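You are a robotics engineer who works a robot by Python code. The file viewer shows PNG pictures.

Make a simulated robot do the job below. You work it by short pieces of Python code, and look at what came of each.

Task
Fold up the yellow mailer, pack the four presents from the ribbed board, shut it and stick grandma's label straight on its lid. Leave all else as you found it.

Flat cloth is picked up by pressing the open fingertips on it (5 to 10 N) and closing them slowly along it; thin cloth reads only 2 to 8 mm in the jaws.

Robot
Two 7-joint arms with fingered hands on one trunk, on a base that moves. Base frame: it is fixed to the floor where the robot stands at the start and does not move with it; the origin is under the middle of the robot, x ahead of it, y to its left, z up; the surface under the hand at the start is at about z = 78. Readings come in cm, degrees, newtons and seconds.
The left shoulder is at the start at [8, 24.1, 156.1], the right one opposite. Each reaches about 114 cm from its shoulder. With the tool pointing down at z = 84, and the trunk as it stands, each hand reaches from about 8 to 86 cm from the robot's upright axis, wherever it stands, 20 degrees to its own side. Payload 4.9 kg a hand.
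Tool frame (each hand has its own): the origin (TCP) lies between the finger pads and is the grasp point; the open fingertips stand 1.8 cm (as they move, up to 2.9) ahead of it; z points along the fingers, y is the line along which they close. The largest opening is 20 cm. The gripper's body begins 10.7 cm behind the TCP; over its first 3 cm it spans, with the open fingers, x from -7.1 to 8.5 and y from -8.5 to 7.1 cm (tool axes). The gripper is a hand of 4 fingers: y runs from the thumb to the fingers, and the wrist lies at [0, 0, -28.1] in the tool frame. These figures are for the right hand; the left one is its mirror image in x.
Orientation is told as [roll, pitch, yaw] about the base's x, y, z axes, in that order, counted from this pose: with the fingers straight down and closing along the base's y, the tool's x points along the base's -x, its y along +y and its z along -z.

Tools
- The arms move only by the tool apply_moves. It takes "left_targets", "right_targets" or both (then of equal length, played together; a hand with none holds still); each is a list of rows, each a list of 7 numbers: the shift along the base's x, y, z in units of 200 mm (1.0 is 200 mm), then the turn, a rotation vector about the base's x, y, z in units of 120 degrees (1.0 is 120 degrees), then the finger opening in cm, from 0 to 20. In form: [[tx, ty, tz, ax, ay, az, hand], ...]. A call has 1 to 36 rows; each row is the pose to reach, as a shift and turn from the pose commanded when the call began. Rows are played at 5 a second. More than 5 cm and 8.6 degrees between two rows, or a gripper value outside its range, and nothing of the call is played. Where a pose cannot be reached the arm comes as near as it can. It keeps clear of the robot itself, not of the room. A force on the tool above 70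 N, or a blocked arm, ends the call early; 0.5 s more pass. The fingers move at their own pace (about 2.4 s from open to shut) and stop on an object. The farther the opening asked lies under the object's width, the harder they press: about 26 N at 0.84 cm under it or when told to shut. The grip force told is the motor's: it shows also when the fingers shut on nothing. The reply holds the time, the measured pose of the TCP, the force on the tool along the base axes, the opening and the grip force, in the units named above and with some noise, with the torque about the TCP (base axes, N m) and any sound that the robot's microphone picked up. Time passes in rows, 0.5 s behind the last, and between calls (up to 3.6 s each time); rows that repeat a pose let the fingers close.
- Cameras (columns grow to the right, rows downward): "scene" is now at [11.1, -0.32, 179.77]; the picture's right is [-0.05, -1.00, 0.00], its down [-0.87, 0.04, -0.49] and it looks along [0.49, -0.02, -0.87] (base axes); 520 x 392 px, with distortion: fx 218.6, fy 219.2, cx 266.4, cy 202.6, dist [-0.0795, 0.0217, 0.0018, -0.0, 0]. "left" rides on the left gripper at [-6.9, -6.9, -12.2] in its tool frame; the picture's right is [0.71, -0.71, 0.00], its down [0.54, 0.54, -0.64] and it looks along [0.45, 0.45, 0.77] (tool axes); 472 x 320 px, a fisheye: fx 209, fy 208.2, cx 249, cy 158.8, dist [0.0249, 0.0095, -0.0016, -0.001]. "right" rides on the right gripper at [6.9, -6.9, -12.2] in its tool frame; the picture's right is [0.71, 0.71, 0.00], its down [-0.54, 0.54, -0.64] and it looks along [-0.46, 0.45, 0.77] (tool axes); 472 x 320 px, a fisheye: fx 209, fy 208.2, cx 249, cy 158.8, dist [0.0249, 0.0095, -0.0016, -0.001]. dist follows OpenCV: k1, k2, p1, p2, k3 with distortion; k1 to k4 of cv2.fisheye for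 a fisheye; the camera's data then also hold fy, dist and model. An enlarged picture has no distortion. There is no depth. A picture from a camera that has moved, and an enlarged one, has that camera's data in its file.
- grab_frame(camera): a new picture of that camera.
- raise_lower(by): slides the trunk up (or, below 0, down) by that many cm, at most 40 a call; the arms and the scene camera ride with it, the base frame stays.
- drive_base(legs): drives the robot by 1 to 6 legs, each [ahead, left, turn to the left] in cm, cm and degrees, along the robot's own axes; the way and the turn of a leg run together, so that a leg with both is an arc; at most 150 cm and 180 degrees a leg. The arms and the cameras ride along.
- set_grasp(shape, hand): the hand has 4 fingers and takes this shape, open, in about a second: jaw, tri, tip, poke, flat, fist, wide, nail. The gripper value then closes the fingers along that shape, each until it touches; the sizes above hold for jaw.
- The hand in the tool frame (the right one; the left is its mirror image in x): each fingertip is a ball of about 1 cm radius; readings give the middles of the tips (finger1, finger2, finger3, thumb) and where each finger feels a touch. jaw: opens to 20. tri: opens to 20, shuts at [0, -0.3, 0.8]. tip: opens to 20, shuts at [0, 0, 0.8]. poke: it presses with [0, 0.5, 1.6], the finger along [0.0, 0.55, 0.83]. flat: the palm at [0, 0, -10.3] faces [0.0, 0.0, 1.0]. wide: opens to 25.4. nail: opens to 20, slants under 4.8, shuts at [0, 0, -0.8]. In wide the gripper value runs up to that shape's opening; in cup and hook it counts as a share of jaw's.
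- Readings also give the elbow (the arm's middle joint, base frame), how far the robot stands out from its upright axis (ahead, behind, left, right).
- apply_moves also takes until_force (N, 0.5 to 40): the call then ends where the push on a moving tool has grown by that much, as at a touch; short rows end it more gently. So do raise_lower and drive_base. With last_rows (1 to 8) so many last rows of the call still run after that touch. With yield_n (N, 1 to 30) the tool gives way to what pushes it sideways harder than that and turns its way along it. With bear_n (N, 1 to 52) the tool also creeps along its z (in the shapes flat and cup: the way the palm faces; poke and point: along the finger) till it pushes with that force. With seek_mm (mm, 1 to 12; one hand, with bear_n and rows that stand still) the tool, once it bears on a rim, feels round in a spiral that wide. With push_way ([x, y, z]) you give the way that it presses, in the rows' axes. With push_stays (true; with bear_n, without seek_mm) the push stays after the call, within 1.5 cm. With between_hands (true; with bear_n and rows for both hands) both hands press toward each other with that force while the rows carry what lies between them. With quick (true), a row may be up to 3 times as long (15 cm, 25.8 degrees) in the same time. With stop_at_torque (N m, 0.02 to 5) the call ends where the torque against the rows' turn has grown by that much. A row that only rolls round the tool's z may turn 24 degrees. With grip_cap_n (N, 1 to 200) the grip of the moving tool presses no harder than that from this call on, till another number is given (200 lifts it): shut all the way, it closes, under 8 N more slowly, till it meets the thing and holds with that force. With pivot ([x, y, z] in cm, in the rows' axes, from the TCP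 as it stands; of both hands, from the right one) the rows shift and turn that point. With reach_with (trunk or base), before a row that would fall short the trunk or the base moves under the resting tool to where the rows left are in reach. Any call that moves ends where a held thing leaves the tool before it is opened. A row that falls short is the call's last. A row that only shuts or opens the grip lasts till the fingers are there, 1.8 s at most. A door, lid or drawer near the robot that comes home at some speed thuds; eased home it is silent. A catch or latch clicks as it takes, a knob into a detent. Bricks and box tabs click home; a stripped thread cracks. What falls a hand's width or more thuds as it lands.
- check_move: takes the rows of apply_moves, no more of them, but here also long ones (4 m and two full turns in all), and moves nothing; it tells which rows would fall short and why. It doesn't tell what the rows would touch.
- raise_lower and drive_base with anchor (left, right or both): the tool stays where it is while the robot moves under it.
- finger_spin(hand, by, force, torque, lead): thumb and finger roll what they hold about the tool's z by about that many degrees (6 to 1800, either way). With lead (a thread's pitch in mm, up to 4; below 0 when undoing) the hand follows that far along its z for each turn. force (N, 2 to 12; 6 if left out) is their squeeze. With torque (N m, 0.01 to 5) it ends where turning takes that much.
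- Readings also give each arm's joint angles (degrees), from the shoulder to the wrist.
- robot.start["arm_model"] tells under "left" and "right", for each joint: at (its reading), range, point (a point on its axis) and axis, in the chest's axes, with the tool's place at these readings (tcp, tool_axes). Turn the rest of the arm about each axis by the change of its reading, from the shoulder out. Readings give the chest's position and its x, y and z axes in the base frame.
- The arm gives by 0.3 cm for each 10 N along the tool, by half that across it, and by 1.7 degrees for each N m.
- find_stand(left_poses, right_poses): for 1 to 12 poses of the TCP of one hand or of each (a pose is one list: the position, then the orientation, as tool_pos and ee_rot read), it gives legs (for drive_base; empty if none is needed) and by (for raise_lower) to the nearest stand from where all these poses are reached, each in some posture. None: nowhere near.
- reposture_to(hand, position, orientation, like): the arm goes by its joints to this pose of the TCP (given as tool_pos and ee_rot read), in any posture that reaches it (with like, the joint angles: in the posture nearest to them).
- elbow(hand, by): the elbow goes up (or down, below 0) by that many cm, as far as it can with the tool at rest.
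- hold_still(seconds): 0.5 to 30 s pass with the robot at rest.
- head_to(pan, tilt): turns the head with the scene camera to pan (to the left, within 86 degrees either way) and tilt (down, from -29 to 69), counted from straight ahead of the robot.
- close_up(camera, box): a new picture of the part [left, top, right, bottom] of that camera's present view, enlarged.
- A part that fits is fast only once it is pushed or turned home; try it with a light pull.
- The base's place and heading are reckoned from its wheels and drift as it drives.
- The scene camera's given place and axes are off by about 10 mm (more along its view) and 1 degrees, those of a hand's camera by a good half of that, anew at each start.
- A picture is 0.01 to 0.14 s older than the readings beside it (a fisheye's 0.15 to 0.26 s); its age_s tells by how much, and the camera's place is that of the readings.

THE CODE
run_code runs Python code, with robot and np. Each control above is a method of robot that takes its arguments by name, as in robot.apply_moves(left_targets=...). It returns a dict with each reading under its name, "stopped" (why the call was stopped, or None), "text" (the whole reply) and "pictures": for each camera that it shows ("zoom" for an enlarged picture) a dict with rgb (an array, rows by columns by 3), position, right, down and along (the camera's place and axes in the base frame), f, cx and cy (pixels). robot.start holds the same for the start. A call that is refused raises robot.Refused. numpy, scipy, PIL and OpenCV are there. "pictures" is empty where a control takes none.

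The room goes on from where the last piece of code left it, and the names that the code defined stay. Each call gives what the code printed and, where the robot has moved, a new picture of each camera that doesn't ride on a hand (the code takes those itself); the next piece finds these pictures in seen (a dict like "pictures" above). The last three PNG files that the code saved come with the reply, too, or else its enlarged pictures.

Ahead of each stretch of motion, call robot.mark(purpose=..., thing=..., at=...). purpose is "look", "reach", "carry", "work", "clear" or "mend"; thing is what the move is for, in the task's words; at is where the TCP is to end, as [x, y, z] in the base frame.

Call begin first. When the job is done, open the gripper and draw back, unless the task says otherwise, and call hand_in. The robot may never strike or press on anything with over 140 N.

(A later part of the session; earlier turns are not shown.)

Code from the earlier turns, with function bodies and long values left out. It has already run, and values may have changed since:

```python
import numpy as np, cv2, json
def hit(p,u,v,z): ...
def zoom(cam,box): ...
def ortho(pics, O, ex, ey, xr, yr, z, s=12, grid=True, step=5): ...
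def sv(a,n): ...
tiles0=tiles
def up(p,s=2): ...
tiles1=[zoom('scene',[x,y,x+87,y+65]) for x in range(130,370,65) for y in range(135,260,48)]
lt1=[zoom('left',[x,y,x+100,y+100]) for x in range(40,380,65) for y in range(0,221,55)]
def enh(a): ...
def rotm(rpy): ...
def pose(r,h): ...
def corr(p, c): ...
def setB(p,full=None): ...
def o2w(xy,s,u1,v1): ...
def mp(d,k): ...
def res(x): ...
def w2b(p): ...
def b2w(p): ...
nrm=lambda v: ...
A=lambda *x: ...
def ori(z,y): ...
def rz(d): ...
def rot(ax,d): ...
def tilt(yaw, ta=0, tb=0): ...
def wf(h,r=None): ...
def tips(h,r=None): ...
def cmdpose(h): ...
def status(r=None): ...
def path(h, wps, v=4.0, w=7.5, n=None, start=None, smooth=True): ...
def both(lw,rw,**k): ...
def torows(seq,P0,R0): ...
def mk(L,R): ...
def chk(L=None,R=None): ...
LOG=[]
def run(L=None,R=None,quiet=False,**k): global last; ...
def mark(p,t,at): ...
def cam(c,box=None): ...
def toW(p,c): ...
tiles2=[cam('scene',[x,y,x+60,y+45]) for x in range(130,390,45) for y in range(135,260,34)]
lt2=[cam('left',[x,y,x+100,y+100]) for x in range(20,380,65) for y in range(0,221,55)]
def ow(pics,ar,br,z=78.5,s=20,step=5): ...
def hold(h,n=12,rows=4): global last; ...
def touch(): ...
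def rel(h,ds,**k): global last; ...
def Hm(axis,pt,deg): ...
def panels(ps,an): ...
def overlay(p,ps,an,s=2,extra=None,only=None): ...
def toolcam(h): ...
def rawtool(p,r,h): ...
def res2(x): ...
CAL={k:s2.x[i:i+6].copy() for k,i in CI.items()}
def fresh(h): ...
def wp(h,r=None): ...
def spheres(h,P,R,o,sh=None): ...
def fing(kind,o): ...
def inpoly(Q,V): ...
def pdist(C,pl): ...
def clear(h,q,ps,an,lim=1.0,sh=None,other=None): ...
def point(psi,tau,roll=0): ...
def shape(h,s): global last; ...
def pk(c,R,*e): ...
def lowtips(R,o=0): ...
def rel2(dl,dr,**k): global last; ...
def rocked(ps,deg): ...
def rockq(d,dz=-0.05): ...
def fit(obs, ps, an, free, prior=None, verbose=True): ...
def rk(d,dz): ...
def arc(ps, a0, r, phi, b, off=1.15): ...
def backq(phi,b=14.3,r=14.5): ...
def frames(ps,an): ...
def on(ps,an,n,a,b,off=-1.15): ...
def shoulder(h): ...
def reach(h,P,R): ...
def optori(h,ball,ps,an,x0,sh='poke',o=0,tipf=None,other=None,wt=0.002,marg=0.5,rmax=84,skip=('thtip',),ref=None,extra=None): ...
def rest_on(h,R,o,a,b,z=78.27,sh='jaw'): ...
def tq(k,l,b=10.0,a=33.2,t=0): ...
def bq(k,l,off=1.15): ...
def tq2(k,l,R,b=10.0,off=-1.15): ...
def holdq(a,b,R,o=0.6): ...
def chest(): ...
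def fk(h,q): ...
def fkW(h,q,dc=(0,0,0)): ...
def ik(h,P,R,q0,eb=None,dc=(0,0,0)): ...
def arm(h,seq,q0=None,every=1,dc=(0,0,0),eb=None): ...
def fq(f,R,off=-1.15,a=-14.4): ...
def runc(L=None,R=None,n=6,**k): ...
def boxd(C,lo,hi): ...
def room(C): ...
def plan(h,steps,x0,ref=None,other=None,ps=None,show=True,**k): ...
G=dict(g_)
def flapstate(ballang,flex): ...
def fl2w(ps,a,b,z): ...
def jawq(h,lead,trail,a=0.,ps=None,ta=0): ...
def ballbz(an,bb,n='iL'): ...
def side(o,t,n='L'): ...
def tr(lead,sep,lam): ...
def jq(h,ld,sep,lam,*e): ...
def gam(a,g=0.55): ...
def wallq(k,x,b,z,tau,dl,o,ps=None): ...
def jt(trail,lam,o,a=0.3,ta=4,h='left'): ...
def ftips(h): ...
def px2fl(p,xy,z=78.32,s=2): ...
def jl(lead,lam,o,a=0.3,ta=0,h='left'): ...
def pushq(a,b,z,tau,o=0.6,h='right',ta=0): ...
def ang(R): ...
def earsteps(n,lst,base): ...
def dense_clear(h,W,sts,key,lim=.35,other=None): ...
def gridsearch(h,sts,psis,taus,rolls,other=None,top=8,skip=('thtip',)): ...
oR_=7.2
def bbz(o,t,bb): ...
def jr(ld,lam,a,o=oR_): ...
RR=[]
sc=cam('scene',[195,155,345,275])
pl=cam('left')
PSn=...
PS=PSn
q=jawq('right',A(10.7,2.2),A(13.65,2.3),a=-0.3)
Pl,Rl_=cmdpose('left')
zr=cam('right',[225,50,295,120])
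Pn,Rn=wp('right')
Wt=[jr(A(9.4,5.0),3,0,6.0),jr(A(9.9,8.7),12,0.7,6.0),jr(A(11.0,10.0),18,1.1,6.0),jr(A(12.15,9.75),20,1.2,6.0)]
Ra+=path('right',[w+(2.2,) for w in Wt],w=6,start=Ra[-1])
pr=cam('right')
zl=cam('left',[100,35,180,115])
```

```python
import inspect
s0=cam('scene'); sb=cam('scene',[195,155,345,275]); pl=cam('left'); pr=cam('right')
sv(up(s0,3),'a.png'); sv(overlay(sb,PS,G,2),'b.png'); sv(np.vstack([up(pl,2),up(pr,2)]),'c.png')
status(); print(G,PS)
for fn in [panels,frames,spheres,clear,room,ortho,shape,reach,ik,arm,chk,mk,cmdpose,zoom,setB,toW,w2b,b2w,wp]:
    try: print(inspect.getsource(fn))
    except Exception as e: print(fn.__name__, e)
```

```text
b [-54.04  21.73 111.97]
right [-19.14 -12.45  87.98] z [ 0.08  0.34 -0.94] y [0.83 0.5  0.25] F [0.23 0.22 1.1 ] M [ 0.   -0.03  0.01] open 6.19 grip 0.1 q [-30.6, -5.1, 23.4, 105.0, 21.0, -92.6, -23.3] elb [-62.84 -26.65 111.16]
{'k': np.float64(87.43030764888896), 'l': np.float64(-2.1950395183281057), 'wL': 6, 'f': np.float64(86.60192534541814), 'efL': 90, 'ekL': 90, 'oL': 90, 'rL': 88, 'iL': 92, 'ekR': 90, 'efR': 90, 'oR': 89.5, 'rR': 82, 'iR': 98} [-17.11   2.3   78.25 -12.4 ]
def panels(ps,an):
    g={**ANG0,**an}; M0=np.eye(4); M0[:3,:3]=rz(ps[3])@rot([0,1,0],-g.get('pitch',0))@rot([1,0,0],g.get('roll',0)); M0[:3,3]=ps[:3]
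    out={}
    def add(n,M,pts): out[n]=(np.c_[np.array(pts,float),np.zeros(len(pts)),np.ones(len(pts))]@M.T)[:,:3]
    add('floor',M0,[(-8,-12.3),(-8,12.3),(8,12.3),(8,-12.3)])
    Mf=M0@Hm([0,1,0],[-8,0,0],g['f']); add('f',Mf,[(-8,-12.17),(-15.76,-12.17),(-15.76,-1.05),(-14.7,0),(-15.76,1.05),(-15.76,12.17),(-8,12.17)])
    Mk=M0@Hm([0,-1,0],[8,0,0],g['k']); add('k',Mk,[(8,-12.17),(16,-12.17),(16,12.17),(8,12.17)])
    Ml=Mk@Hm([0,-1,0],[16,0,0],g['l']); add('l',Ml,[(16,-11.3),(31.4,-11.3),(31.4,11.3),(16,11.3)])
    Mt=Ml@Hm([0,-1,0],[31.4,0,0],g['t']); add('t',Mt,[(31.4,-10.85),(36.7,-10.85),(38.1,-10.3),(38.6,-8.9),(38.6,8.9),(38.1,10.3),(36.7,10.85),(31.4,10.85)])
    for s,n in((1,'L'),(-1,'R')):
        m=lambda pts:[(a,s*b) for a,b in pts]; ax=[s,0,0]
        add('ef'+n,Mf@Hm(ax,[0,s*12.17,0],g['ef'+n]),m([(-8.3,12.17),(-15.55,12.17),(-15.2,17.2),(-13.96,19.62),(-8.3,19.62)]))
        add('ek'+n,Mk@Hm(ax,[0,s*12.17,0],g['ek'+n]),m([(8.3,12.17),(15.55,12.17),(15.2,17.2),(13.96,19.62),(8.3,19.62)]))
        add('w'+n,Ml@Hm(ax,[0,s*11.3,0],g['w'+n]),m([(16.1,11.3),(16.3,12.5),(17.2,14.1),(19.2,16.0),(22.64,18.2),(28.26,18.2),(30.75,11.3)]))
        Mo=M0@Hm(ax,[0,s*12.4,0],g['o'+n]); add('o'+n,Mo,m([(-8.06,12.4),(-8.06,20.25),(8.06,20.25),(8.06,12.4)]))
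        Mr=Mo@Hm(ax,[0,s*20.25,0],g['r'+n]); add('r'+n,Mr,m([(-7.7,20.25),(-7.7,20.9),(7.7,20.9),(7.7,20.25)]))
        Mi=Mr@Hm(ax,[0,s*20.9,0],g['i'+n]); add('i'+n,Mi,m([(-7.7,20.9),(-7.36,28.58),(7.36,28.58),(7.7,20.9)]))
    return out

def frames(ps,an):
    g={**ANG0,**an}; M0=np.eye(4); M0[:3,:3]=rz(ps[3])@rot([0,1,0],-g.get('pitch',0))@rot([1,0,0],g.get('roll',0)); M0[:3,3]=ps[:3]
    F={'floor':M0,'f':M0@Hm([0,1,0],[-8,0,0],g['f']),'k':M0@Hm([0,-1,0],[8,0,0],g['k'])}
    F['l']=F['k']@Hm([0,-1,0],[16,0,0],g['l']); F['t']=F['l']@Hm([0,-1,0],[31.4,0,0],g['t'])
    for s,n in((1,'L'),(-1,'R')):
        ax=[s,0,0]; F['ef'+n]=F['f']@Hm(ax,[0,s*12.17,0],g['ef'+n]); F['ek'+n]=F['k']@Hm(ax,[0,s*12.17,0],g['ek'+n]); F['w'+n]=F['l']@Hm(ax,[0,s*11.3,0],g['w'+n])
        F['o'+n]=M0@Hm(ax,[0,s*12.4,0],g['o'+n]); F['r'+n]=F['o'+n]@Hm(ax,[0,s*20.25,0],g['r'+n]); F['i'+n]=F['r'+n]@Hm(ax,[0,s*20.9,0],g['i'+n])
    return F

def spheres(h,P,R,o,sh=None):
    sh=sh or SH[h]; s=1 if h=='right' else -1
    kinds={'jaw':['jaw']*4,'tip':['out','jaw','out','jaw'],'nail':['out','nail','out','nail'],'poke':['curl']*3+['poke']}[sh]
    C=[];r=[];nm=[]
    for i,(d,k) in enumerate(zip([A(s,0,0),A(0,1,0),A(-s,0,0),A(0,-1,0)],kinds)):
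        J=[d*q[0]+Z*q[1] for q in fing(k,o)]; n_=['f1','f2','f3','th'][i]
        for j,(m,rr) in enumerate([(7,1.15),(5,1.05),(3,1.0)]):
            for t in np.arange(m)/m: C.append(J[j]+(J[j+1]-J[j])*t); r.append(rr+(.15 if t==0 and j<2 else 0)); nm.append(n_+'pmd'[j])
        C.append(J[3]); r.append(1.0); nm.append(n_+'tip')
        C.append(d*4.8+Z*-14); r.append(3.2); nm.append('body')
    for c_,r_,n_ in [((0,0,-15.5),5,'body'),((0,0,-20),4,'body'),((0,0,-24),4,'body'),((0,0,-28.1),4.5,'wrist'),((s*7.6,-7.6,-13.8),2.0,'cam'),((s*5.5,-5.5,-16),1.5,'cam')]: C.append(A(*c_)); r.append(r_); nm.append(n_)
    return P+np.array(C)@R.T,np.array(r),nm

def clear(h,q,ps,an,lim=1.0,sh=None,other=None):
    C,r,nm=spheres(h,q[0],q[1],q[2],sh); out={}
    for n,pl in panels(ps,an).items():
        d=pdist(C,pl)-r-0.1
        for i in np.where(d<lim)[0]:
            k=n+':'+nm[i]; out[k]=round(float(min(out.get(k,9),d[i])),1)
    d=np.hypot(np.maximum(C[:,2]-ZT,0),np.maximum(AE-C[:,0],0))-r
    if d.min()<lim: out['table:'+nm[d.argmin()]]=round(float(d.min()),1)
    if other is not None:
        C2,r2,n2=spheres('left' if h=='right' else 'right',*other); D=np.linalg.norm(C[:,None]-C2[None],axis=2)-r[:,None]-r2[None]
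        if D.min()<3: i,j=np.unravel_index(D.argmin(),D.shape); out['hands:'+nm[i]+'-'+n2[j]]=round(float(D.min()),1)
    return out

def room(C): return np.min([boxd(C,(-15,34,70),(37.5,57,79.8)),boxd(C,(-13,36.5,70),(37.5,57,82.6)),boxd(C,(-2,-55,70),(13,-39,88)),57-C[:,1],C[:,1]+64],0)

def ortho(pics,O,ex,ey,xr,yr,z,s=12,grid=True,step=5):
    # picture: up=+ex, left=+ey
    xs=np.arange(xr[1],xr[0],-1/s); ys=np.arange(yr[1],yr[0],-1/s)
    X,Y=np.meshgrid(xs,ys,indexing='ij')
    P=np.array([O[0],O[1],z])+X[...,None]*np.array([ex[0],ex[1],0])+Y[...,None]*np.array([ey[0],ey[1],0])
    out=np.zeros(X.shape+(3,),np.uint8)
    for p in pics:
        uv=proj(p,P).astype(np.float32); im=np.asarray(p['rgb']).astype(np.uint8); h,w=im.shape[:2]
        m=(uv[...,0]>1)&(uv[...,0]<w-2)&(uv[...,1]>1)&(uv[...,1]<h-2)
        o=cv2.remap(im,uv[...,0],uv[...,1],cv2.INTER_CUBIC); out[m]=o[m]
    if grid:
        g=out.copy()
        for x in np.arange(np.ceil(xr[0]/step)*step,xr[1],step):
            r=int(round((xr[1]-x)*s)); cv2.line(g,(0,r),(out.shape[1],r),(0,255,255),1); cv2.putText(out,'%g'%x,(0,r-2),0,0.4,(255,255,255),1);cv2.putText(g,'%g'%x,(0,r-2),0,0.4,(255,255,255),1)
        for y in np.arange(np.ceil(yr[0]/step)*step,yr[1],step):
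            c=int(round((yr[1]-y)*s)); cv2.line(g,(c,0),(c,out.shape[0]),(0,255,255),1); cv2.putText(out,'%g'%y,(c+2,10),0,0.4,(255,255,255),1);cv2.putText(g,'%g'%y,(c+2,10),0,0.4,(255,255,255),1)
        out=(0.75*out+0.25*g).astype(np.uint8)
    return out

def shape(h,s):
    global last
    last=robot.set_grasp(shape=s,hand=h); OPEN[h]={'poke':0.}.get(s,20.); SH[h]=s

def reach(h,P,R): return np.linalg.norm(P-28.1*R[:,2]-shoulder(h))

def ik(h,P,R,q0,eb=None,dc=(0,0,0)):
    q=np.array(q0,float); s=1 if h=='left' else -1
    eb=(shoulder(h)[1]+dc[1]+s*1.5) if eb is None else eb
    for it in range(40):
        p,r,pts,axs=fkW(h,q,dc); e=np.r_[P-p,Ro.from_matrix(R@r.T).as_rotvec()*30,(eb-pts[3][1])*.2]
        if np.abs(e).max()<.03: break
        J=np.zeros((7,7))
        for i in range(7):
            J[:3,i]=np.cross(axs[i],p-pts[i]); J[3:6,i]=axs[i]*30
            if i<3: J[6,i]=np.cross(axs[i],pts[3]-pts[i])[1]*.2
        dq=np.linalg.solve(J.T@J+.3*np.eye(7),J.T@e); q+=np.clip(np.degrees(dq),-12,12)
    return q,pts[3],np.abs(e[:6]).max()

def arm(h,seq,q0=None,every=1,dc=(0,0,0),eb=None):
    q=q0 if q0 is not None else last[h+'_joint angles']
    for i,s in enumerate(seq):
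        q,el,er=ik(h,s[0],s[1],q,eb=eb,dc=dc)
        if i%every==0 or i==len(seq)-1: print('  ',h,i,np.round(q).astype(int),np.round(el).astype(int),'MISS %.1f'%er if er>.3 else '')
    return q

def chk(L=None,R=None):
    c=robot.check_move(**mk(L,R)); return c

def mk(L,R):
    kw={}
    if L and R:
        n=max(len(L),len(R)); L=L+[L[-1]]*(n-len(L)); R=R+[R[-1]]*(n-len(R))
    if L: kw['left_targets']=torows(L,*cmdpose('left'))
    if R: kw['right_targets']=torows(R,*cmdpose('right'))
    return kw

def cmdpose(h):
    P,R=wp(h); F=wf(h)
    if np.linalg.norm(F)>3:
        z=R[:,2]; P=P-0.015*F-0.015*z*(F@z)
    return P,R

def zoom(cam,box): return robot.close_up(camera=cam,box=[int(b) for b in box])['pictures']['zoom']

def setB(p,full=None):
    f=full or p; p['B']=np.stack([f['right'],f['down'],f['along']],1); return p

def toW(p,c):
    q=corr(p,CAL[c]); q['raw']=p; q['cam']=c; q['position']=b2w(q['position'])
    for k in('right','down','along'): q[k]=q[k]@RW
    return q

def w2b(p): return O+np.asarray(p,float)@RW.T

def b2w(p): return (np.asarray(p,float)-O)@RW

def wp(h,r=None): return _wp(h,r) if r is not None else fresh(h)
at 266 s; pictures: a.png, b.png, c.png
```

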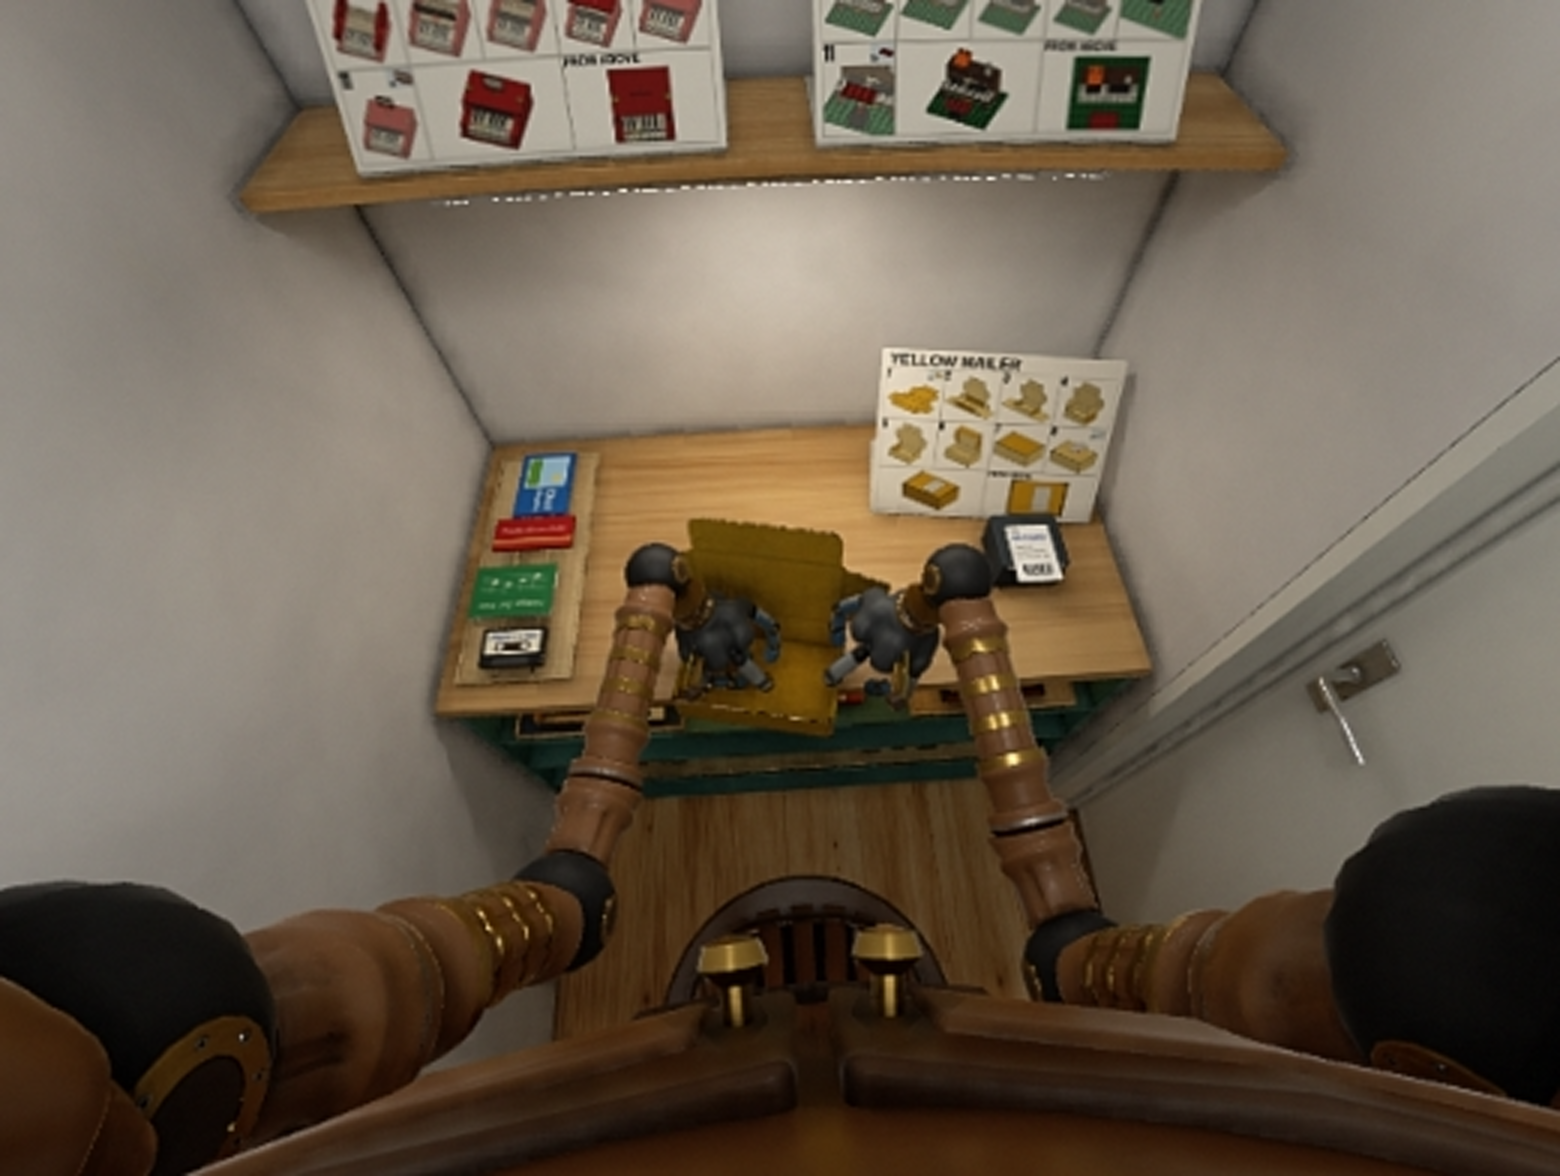

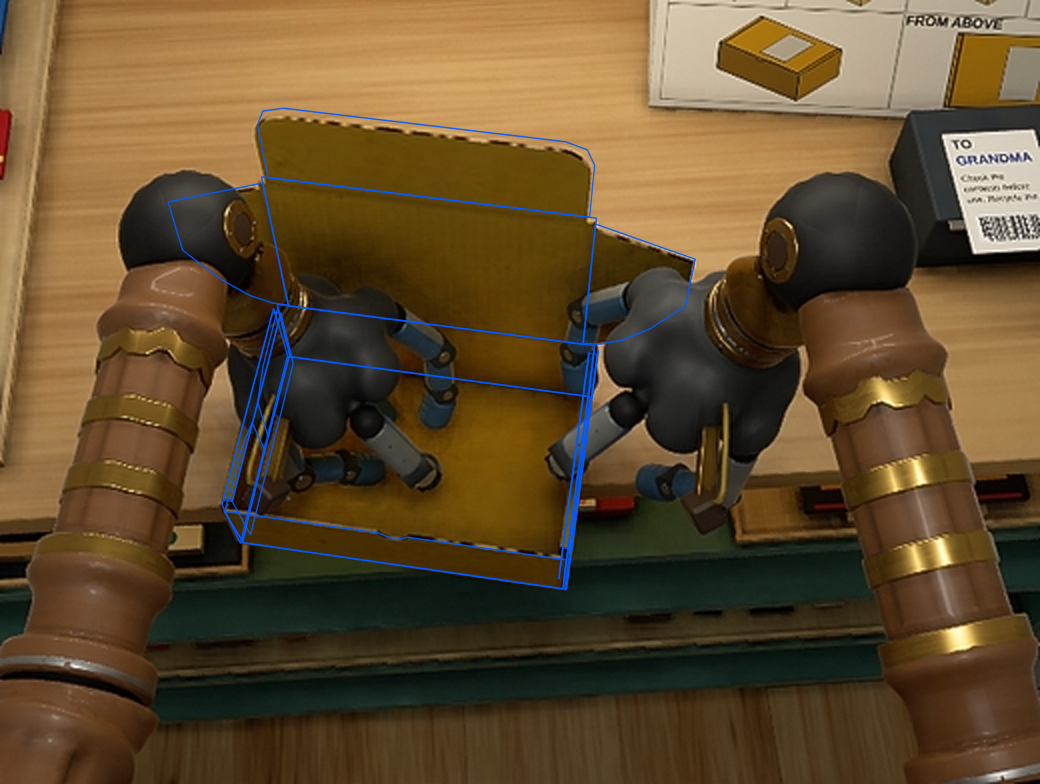

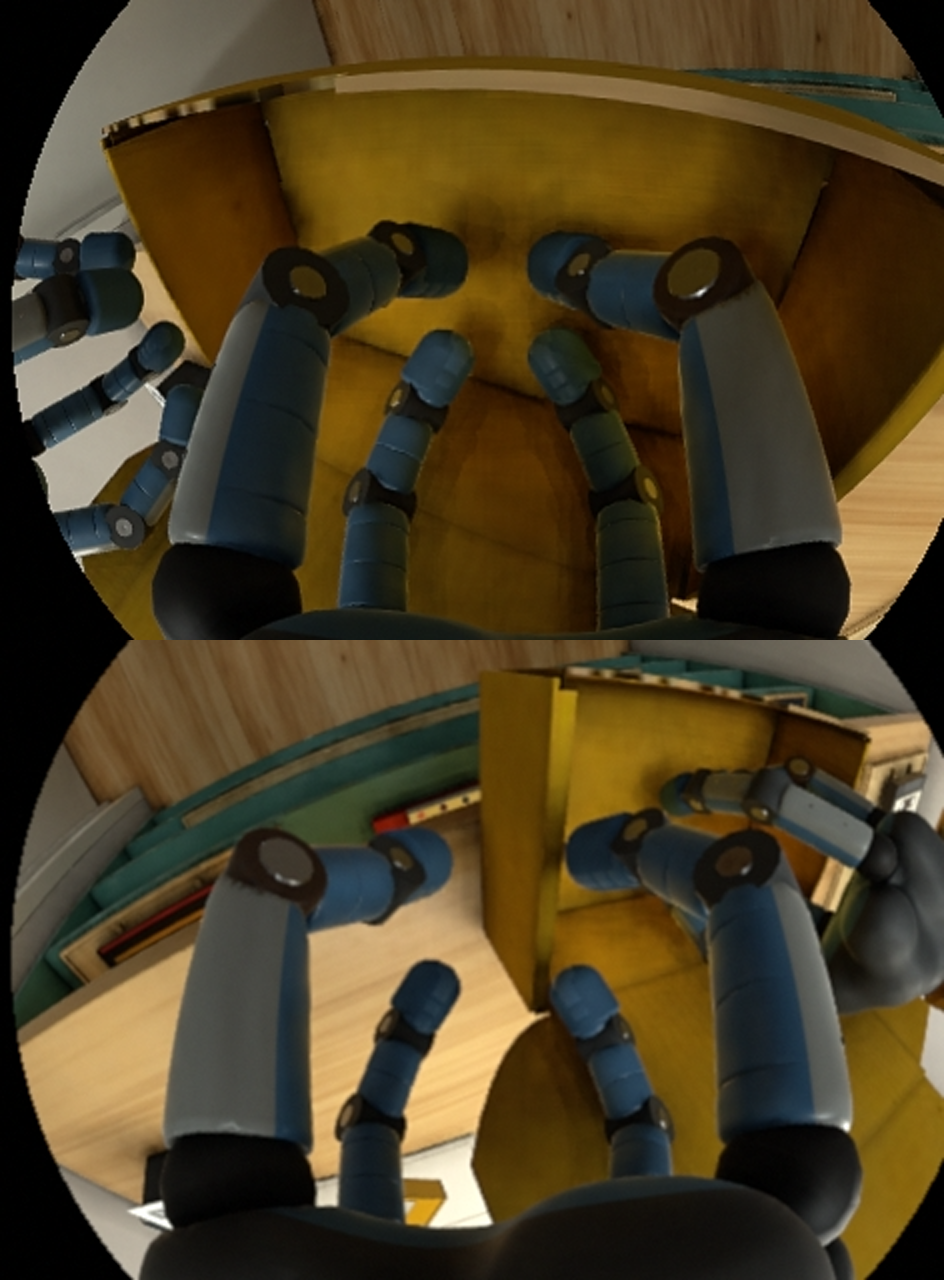

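```python
sh_=cam('scene',[285,110,381,182]); sv(up(sh_,2),'a.png')
pA=cam('scene',[140,143,212,197]); pB=cam('scene',[135,180,207,234]); sv(np.vstack([up(pA,2),up(pB,2)]),'b.png')
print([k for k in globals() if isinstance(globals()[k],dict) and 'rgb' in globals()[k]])
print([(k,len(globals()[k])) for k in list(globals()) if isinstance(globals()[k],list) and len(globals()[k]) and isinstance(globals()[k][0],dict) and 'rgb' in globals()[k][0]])
print(CAL)
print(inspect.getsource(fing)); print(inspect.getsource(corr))
```

```text
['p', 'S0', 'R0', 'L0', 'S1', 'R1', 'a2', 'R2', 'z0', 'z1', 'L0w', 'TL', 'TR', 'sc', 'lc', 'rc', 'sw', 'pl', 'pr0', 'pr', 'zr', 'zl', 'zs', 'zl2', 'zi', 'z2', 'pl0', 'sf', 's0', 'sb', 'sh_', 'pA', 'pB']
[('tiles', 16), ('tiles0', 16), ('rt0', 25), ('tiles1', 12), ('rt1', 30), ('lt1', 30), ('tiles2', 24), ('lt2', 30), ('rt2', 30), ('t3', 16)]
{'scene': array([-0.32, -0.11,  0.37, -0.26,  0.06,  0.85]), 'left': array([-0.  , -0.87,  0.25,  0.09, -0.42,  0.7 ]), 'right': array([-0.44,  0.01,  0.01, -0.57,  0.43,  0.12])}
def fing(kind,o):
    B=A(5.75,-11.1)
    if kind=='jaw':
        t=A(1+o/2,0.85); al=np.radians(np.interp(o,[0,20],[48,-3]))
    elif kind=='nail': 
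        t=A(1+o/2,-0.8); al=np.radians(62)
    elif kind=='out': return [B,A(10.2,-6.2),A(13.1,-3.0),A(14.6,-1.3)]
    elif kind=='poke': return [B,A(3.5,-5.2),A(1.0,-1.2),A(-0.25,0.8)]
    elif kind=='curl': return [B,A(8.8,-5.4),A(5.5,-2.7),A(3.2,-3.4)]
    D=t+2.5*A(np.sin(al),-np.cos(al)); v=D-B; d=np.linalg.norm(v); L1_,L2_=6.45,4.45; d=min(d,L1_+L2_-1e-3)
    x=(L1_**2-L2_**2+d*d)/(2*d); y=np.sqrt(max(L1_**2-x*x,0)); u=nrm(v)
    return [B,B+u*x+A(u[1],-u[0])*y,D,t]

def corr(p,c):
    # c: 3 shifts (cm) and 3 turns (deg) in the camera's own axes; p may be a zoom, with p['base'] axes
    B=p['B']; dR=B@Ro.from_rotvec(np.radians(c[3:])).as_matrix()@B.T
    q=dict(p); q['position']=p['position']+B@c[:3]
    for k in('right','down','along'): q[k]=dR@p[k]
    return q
at 266 s; pictures: a.png, b.png
```

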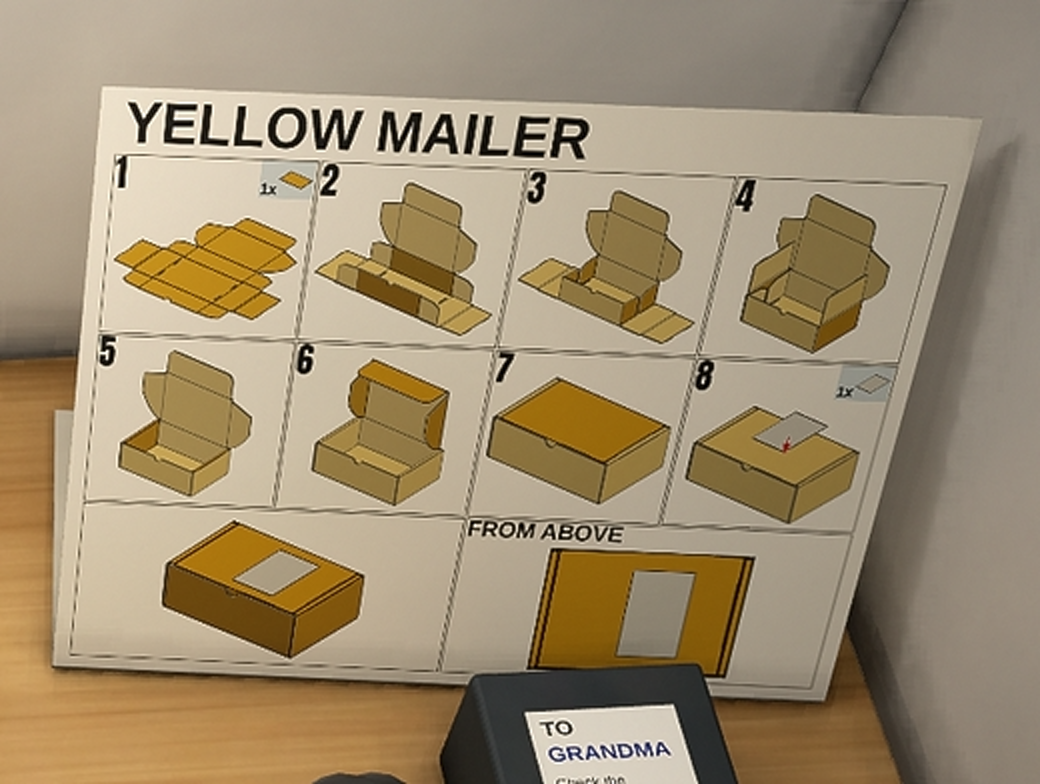

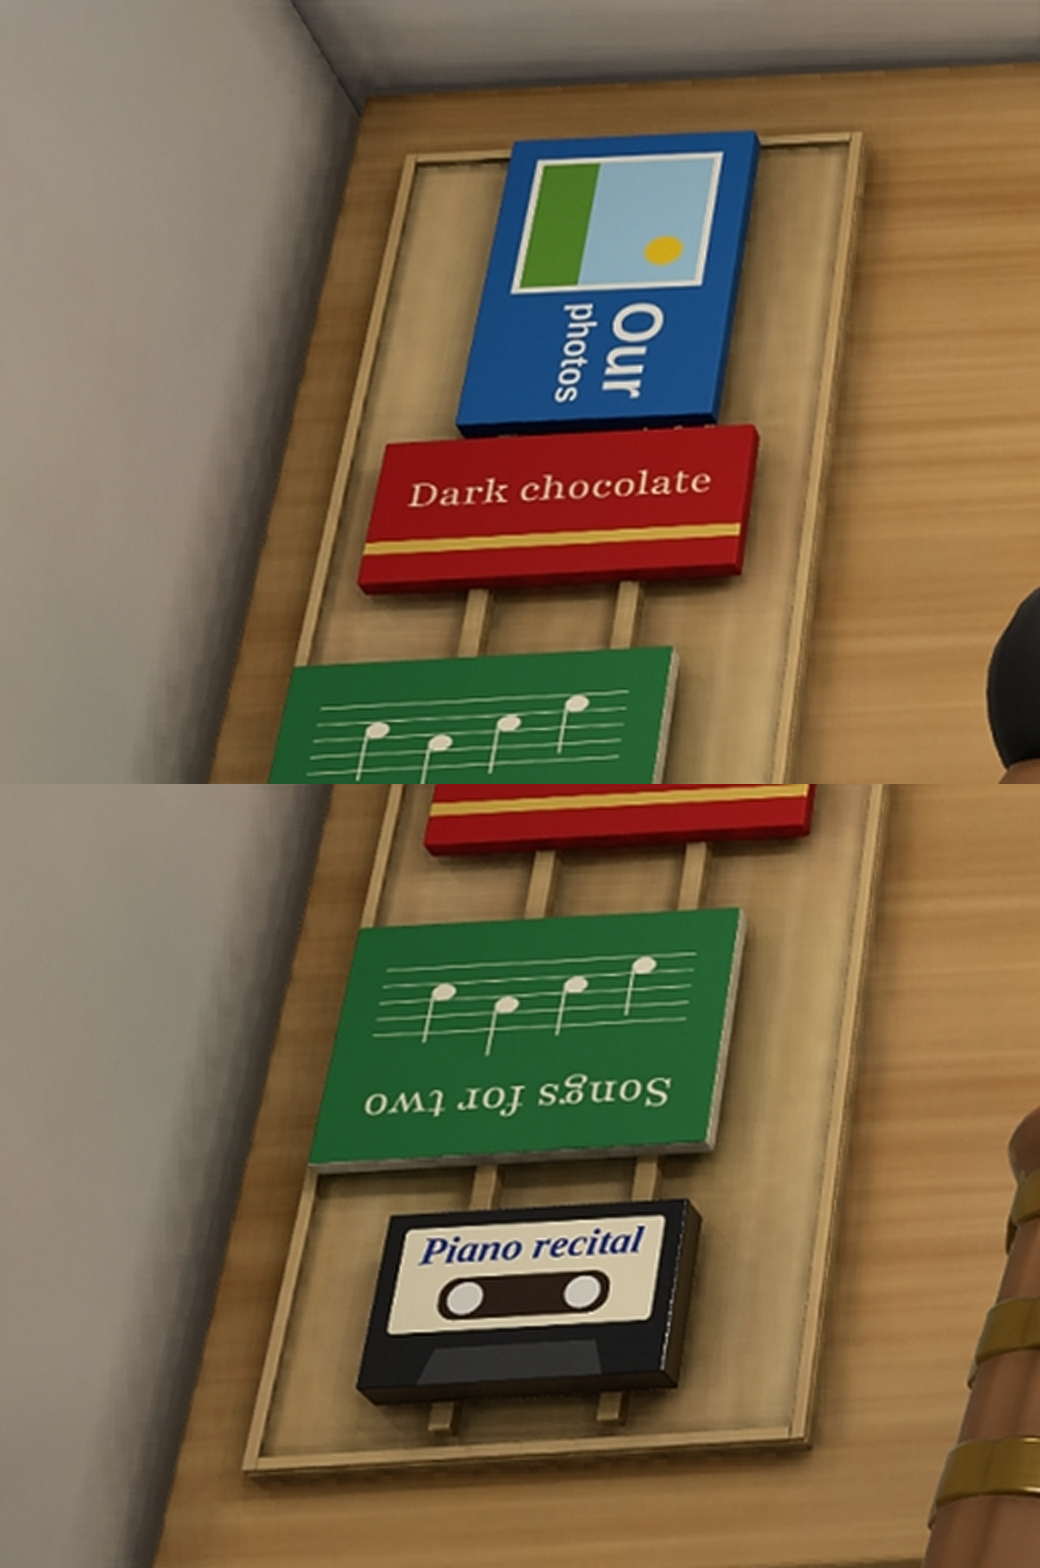

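```python
z1=cam('left',[50,30,190,170]); z2=cam('left',[350,60,472,200]); z3=cam('right',[230,0,350,190])
sv(gam(up(z1,2),0.6) if False else up(z1,2),'a.png'); sv(up(z2,2),'b.png'); sv(up(z3,2),'c.png')
for o in [0,2,4,7,10,12,14,16,18,20]: print(o,[np.round(x,1) for x in fing('jaw',o)])
print(ftips('right')); print(ftips('left'))
for l in LOG[-8:]: print(l['clock'],l.get('heard'),l['right_opening'],l['stopped'])
```

```text
0 [array([  5.8, -11.1]), array([ 5.1, -4.7]), array([ 2.9, -0.8]), array([1. , 0.8])]
2 [array([  5.8, -11.1]), array([ 6.2, -4.7]), array([ 3.7, -1. ]), array([2. , 0.8])]
4 [array([  5.8, -11.1]), array([ 7.1, -4.8]), array([ 4.5, -1.1]), array([3. , 0.8])]
7 [array([  5.8, -11.1]), array([ 8.1, -5.1]), array([ 5.8, -1.3]), array([4.5, 0.8])]
10 [array([  5.8, -11.1]), array([ 8.9, -5.5]), array([ 7. , -1.5]), array([6. , 0.8])]
12 [array([  5.8, -11.1]), array([ 9.3, -5.7]), array([ 7.7, -1.5]), array([7. , 0.8])]
14 [array([  5.8, -11.1]), array([ 9.6, -5.9]), array([ 8.5, -1.6]), array([8. , 0.8])]
16 [array([  5.8, -11.1]), array([ 9.8, -6.1]), array([ 9.3, -1.6]), array([9. , 0.8])]
18 [array([  5.8, -11.1]), array([ 9.8, -6.1]), array([10.1, -1.6]), array([10. ,  0.8])]
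20 [array([  5.8, -11.1]), array([ 9.6, -5.9]), array([10.9, -1.6]), array([11. ,  0.8])]
[[ -1.6  -12.02  10.21]
 [  4.18 -11.95  10.19]
 [  4.11 -17.36   8.21]
 [ -1.52 -17.39   8.16]]
[[-0.92 -0.45  2.75]
 [ 3.27 -0.54  2.84]
 [ 3.2   3.47  1.13]
 [-0.87  3.33  1.33]]
251.4 None 7.63 None
253.3 None 7.22 None
255.1 None 7.22 None
258.2 None 7.21 None
260.1 None 7.27 stopped in row 7 (right hand): the force on the tool changed by as much as was asked; the commanded pose now lies on the row's line, as far along as the tool got
261.6 None 7.23 None
264.3 None 2.69 None
266.4 click, click, click, click 6.19 None
at 266 s; pictures: a.png, b.png, c.png
```

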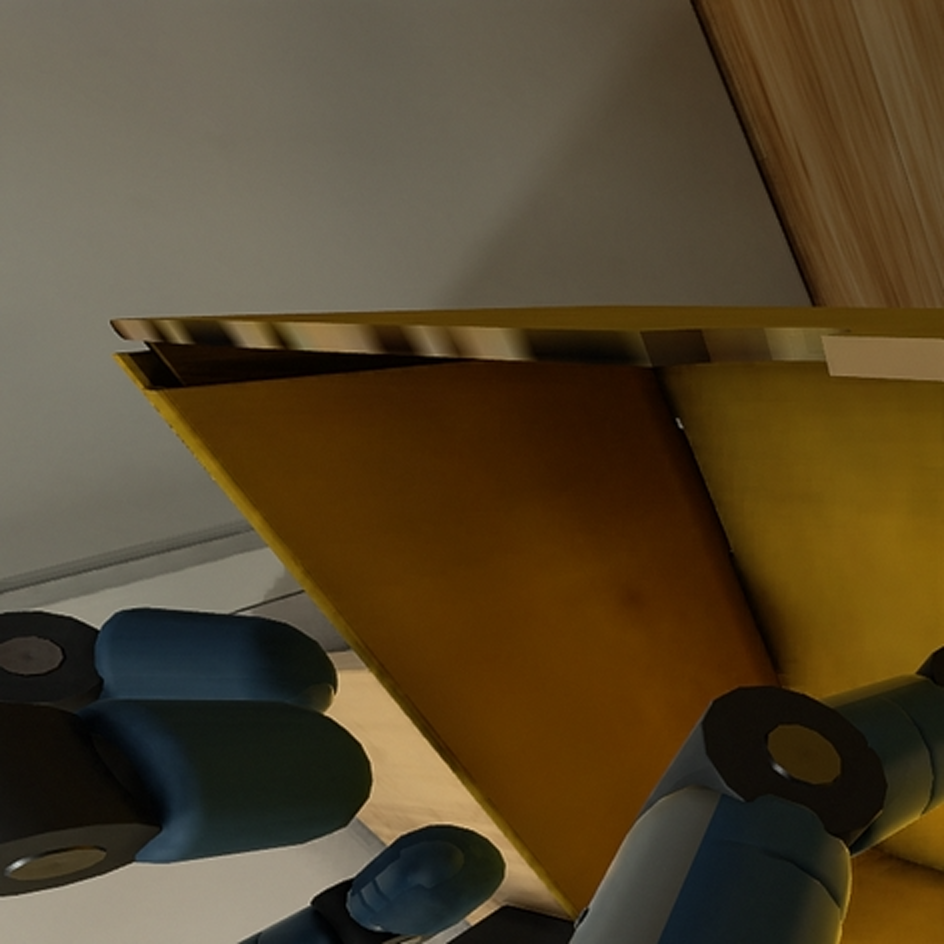

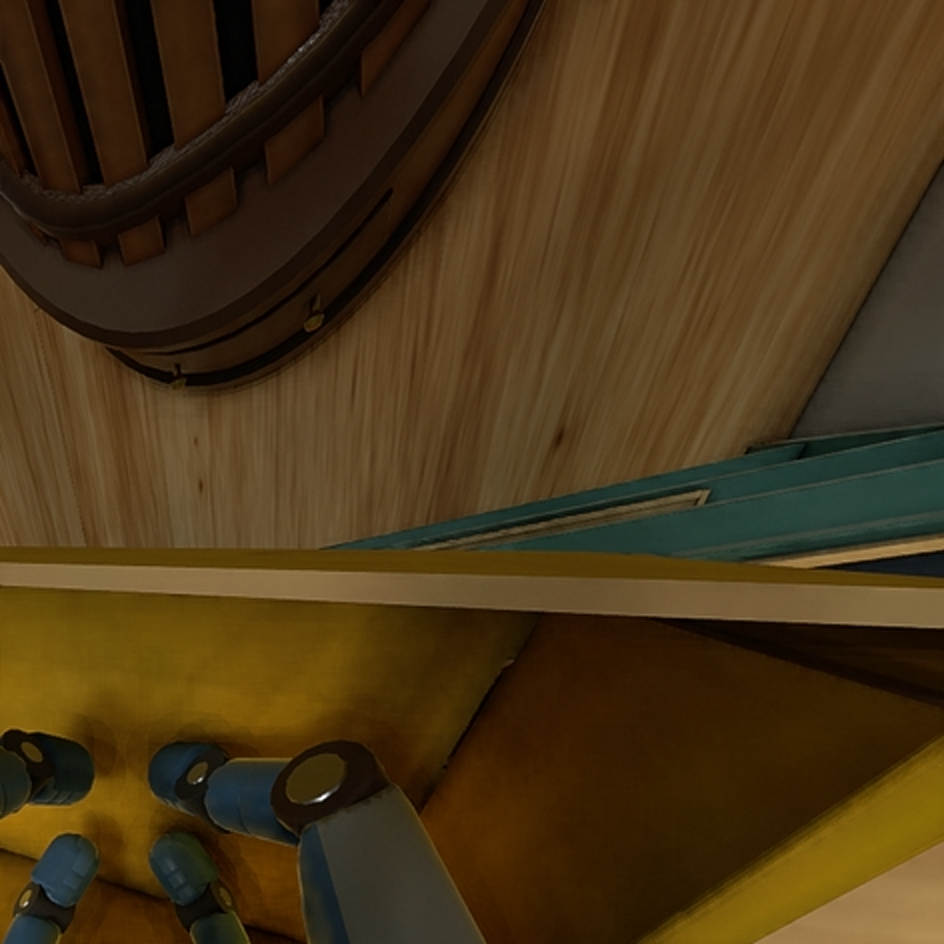

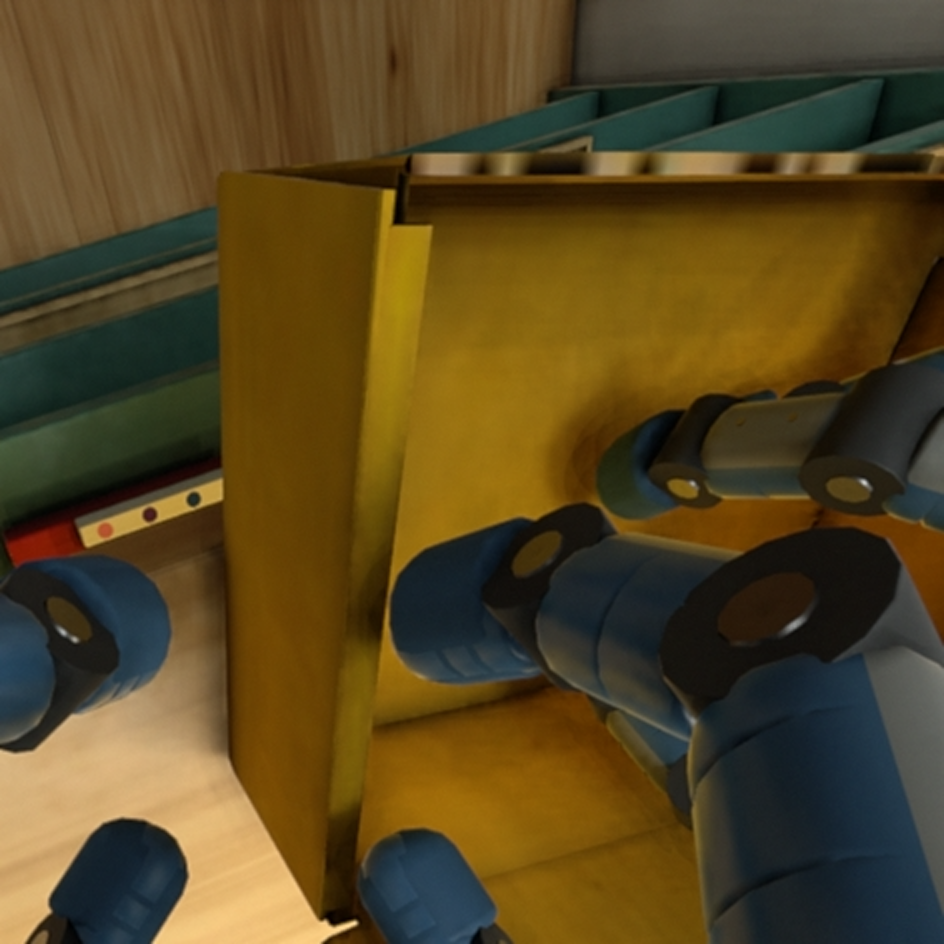

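```python
for k in ['tiles','tiles0','tiles1','tiles2','t3','lt1','lt2','rt0','rt1','rt2']:
    T=globals()[k]; print(k,'raw' in T[0],np.round(T[0]['position'],1))
print(pA['position'])
px=dict(cas=(pB,[(391,432),(688,414),(663,586),(358,603)],(678,603)),song=(pB,[(360,144),(739,124),(706,357),(309,380)],(714,367)),
        choc=(pA,[(386,443),(753,424),(734,562),(358,582)],(742,573)),alb=(pA,[(513,142),(753,131),(710,413),(456,427)],(718,424)))
h2=lambda p,xy,z,s=2: hit(p,(xy[0]+.5)/s-.5,(xy[1]+.5)/s-.5,z)
for n,(p_,cs,bt) in px.items():
    for zt in (81,82):
        c=np.array([h2(p_,xy,zt) for xy in cs]); 
        zs_=np.arange(78,zt,.02); zb=zs_[np.argmin([np.linalg.norm(h2(p_,bt,z)[:2]-c[2,:2]) for z in zs_])]
        print(n,zt,c.mean(0).round(2),'sides',np.linalg.norm(c-np.roll(c,-1,0),axis=1).round(2),'yaw',np.degrees(np.arctan2(-(c[0]-c[1]+c[3]-c[2])[0],(c[0]-c[1]+c[3]-c[2])[1])).round(1),'thick',round(zt-zb,2))
```

```text
tiles False [ 11.1  -0.3 179.8]
tiles0 False [ 11.1  -0.3 179.8]
tiles1 False [ 30.7  16.6 179.8]
tiles2 True [-43.   -1.6 179.7]
t3 True [-61.5  -1.5 179.7]
lt1 False [ 95.8   3.8 107.2]
lt2 True [-22.1   3.1  95.1]
rt0 False [ 57.1 -28.9 112.9]
rt1 False [ 59.5 -29.4 112.9]
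rt2 True [  1.8 -20.2  89.4]
[-60.28  -1.44 179.5 ]
cas 81 [-9.11 44.67 81.  ] sides [10.88  6.98 10.84  6.91] yaw -0.2 thick 1.5
cas 82 [-9.63 44.2  82.  ] sides [10.76  6.91 10.73  6.84] yaw -0.2 thick 1.5
song 81 [ 1.99 46.19 81.  ] sides [14.67 10.41 14.69 10.47] yaw -0.3 thick 0.82
song 82 [ 1.36 45.7  82.  ] sides [14.52 10.31 14.54 10.37] yaw -0.3 thick 0.8
choc 81 [14.5 44.2 81. ] sides [14.92  6.88 14.87  6.88] yaw -0.3 thick 0.82
choc 82 [13.74 43.73 82.  ] sides [14.77  6.81 14.72  6.81] yaw -0.3 thick 0.82
alb 81 [26.32 43.65 81.  ] sides [10.4  15.4  10.35 15.49] yaw -0.3 thick 0.8
alb 82 [25.44 43.19 82.  ] sides [10.29 15.24 10.25 15.33] yaw -0.3 thick 0.78
at 266 s; pictures: none, as the robot has not moved
```

```python
def asW(T,c):
    if 'raw' in T[0]: return T
    return [toW(t if 'B' in t else setB(t),c) for t in T]
ims=[]
for T in [[pA,pB],tiles2,asW(tiles1,'scene'),asW(tiles0,'scene')]:
    ims.append(ow(T,(-17,40),(32,59),z=80.5,s=16))
sv(np.hstack(ims),'a.png')
ims=[]
for T in [asW(lt1,'left'),lt2]:
    try: ims.append(ow(T,(-17,40),(32,59),z=80.5,s=16))
    except Exception as e: print(e)
sv(np.hstack(ims),'b.png')
```

```text
at 266 s; pictures: a.png, b.png
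```

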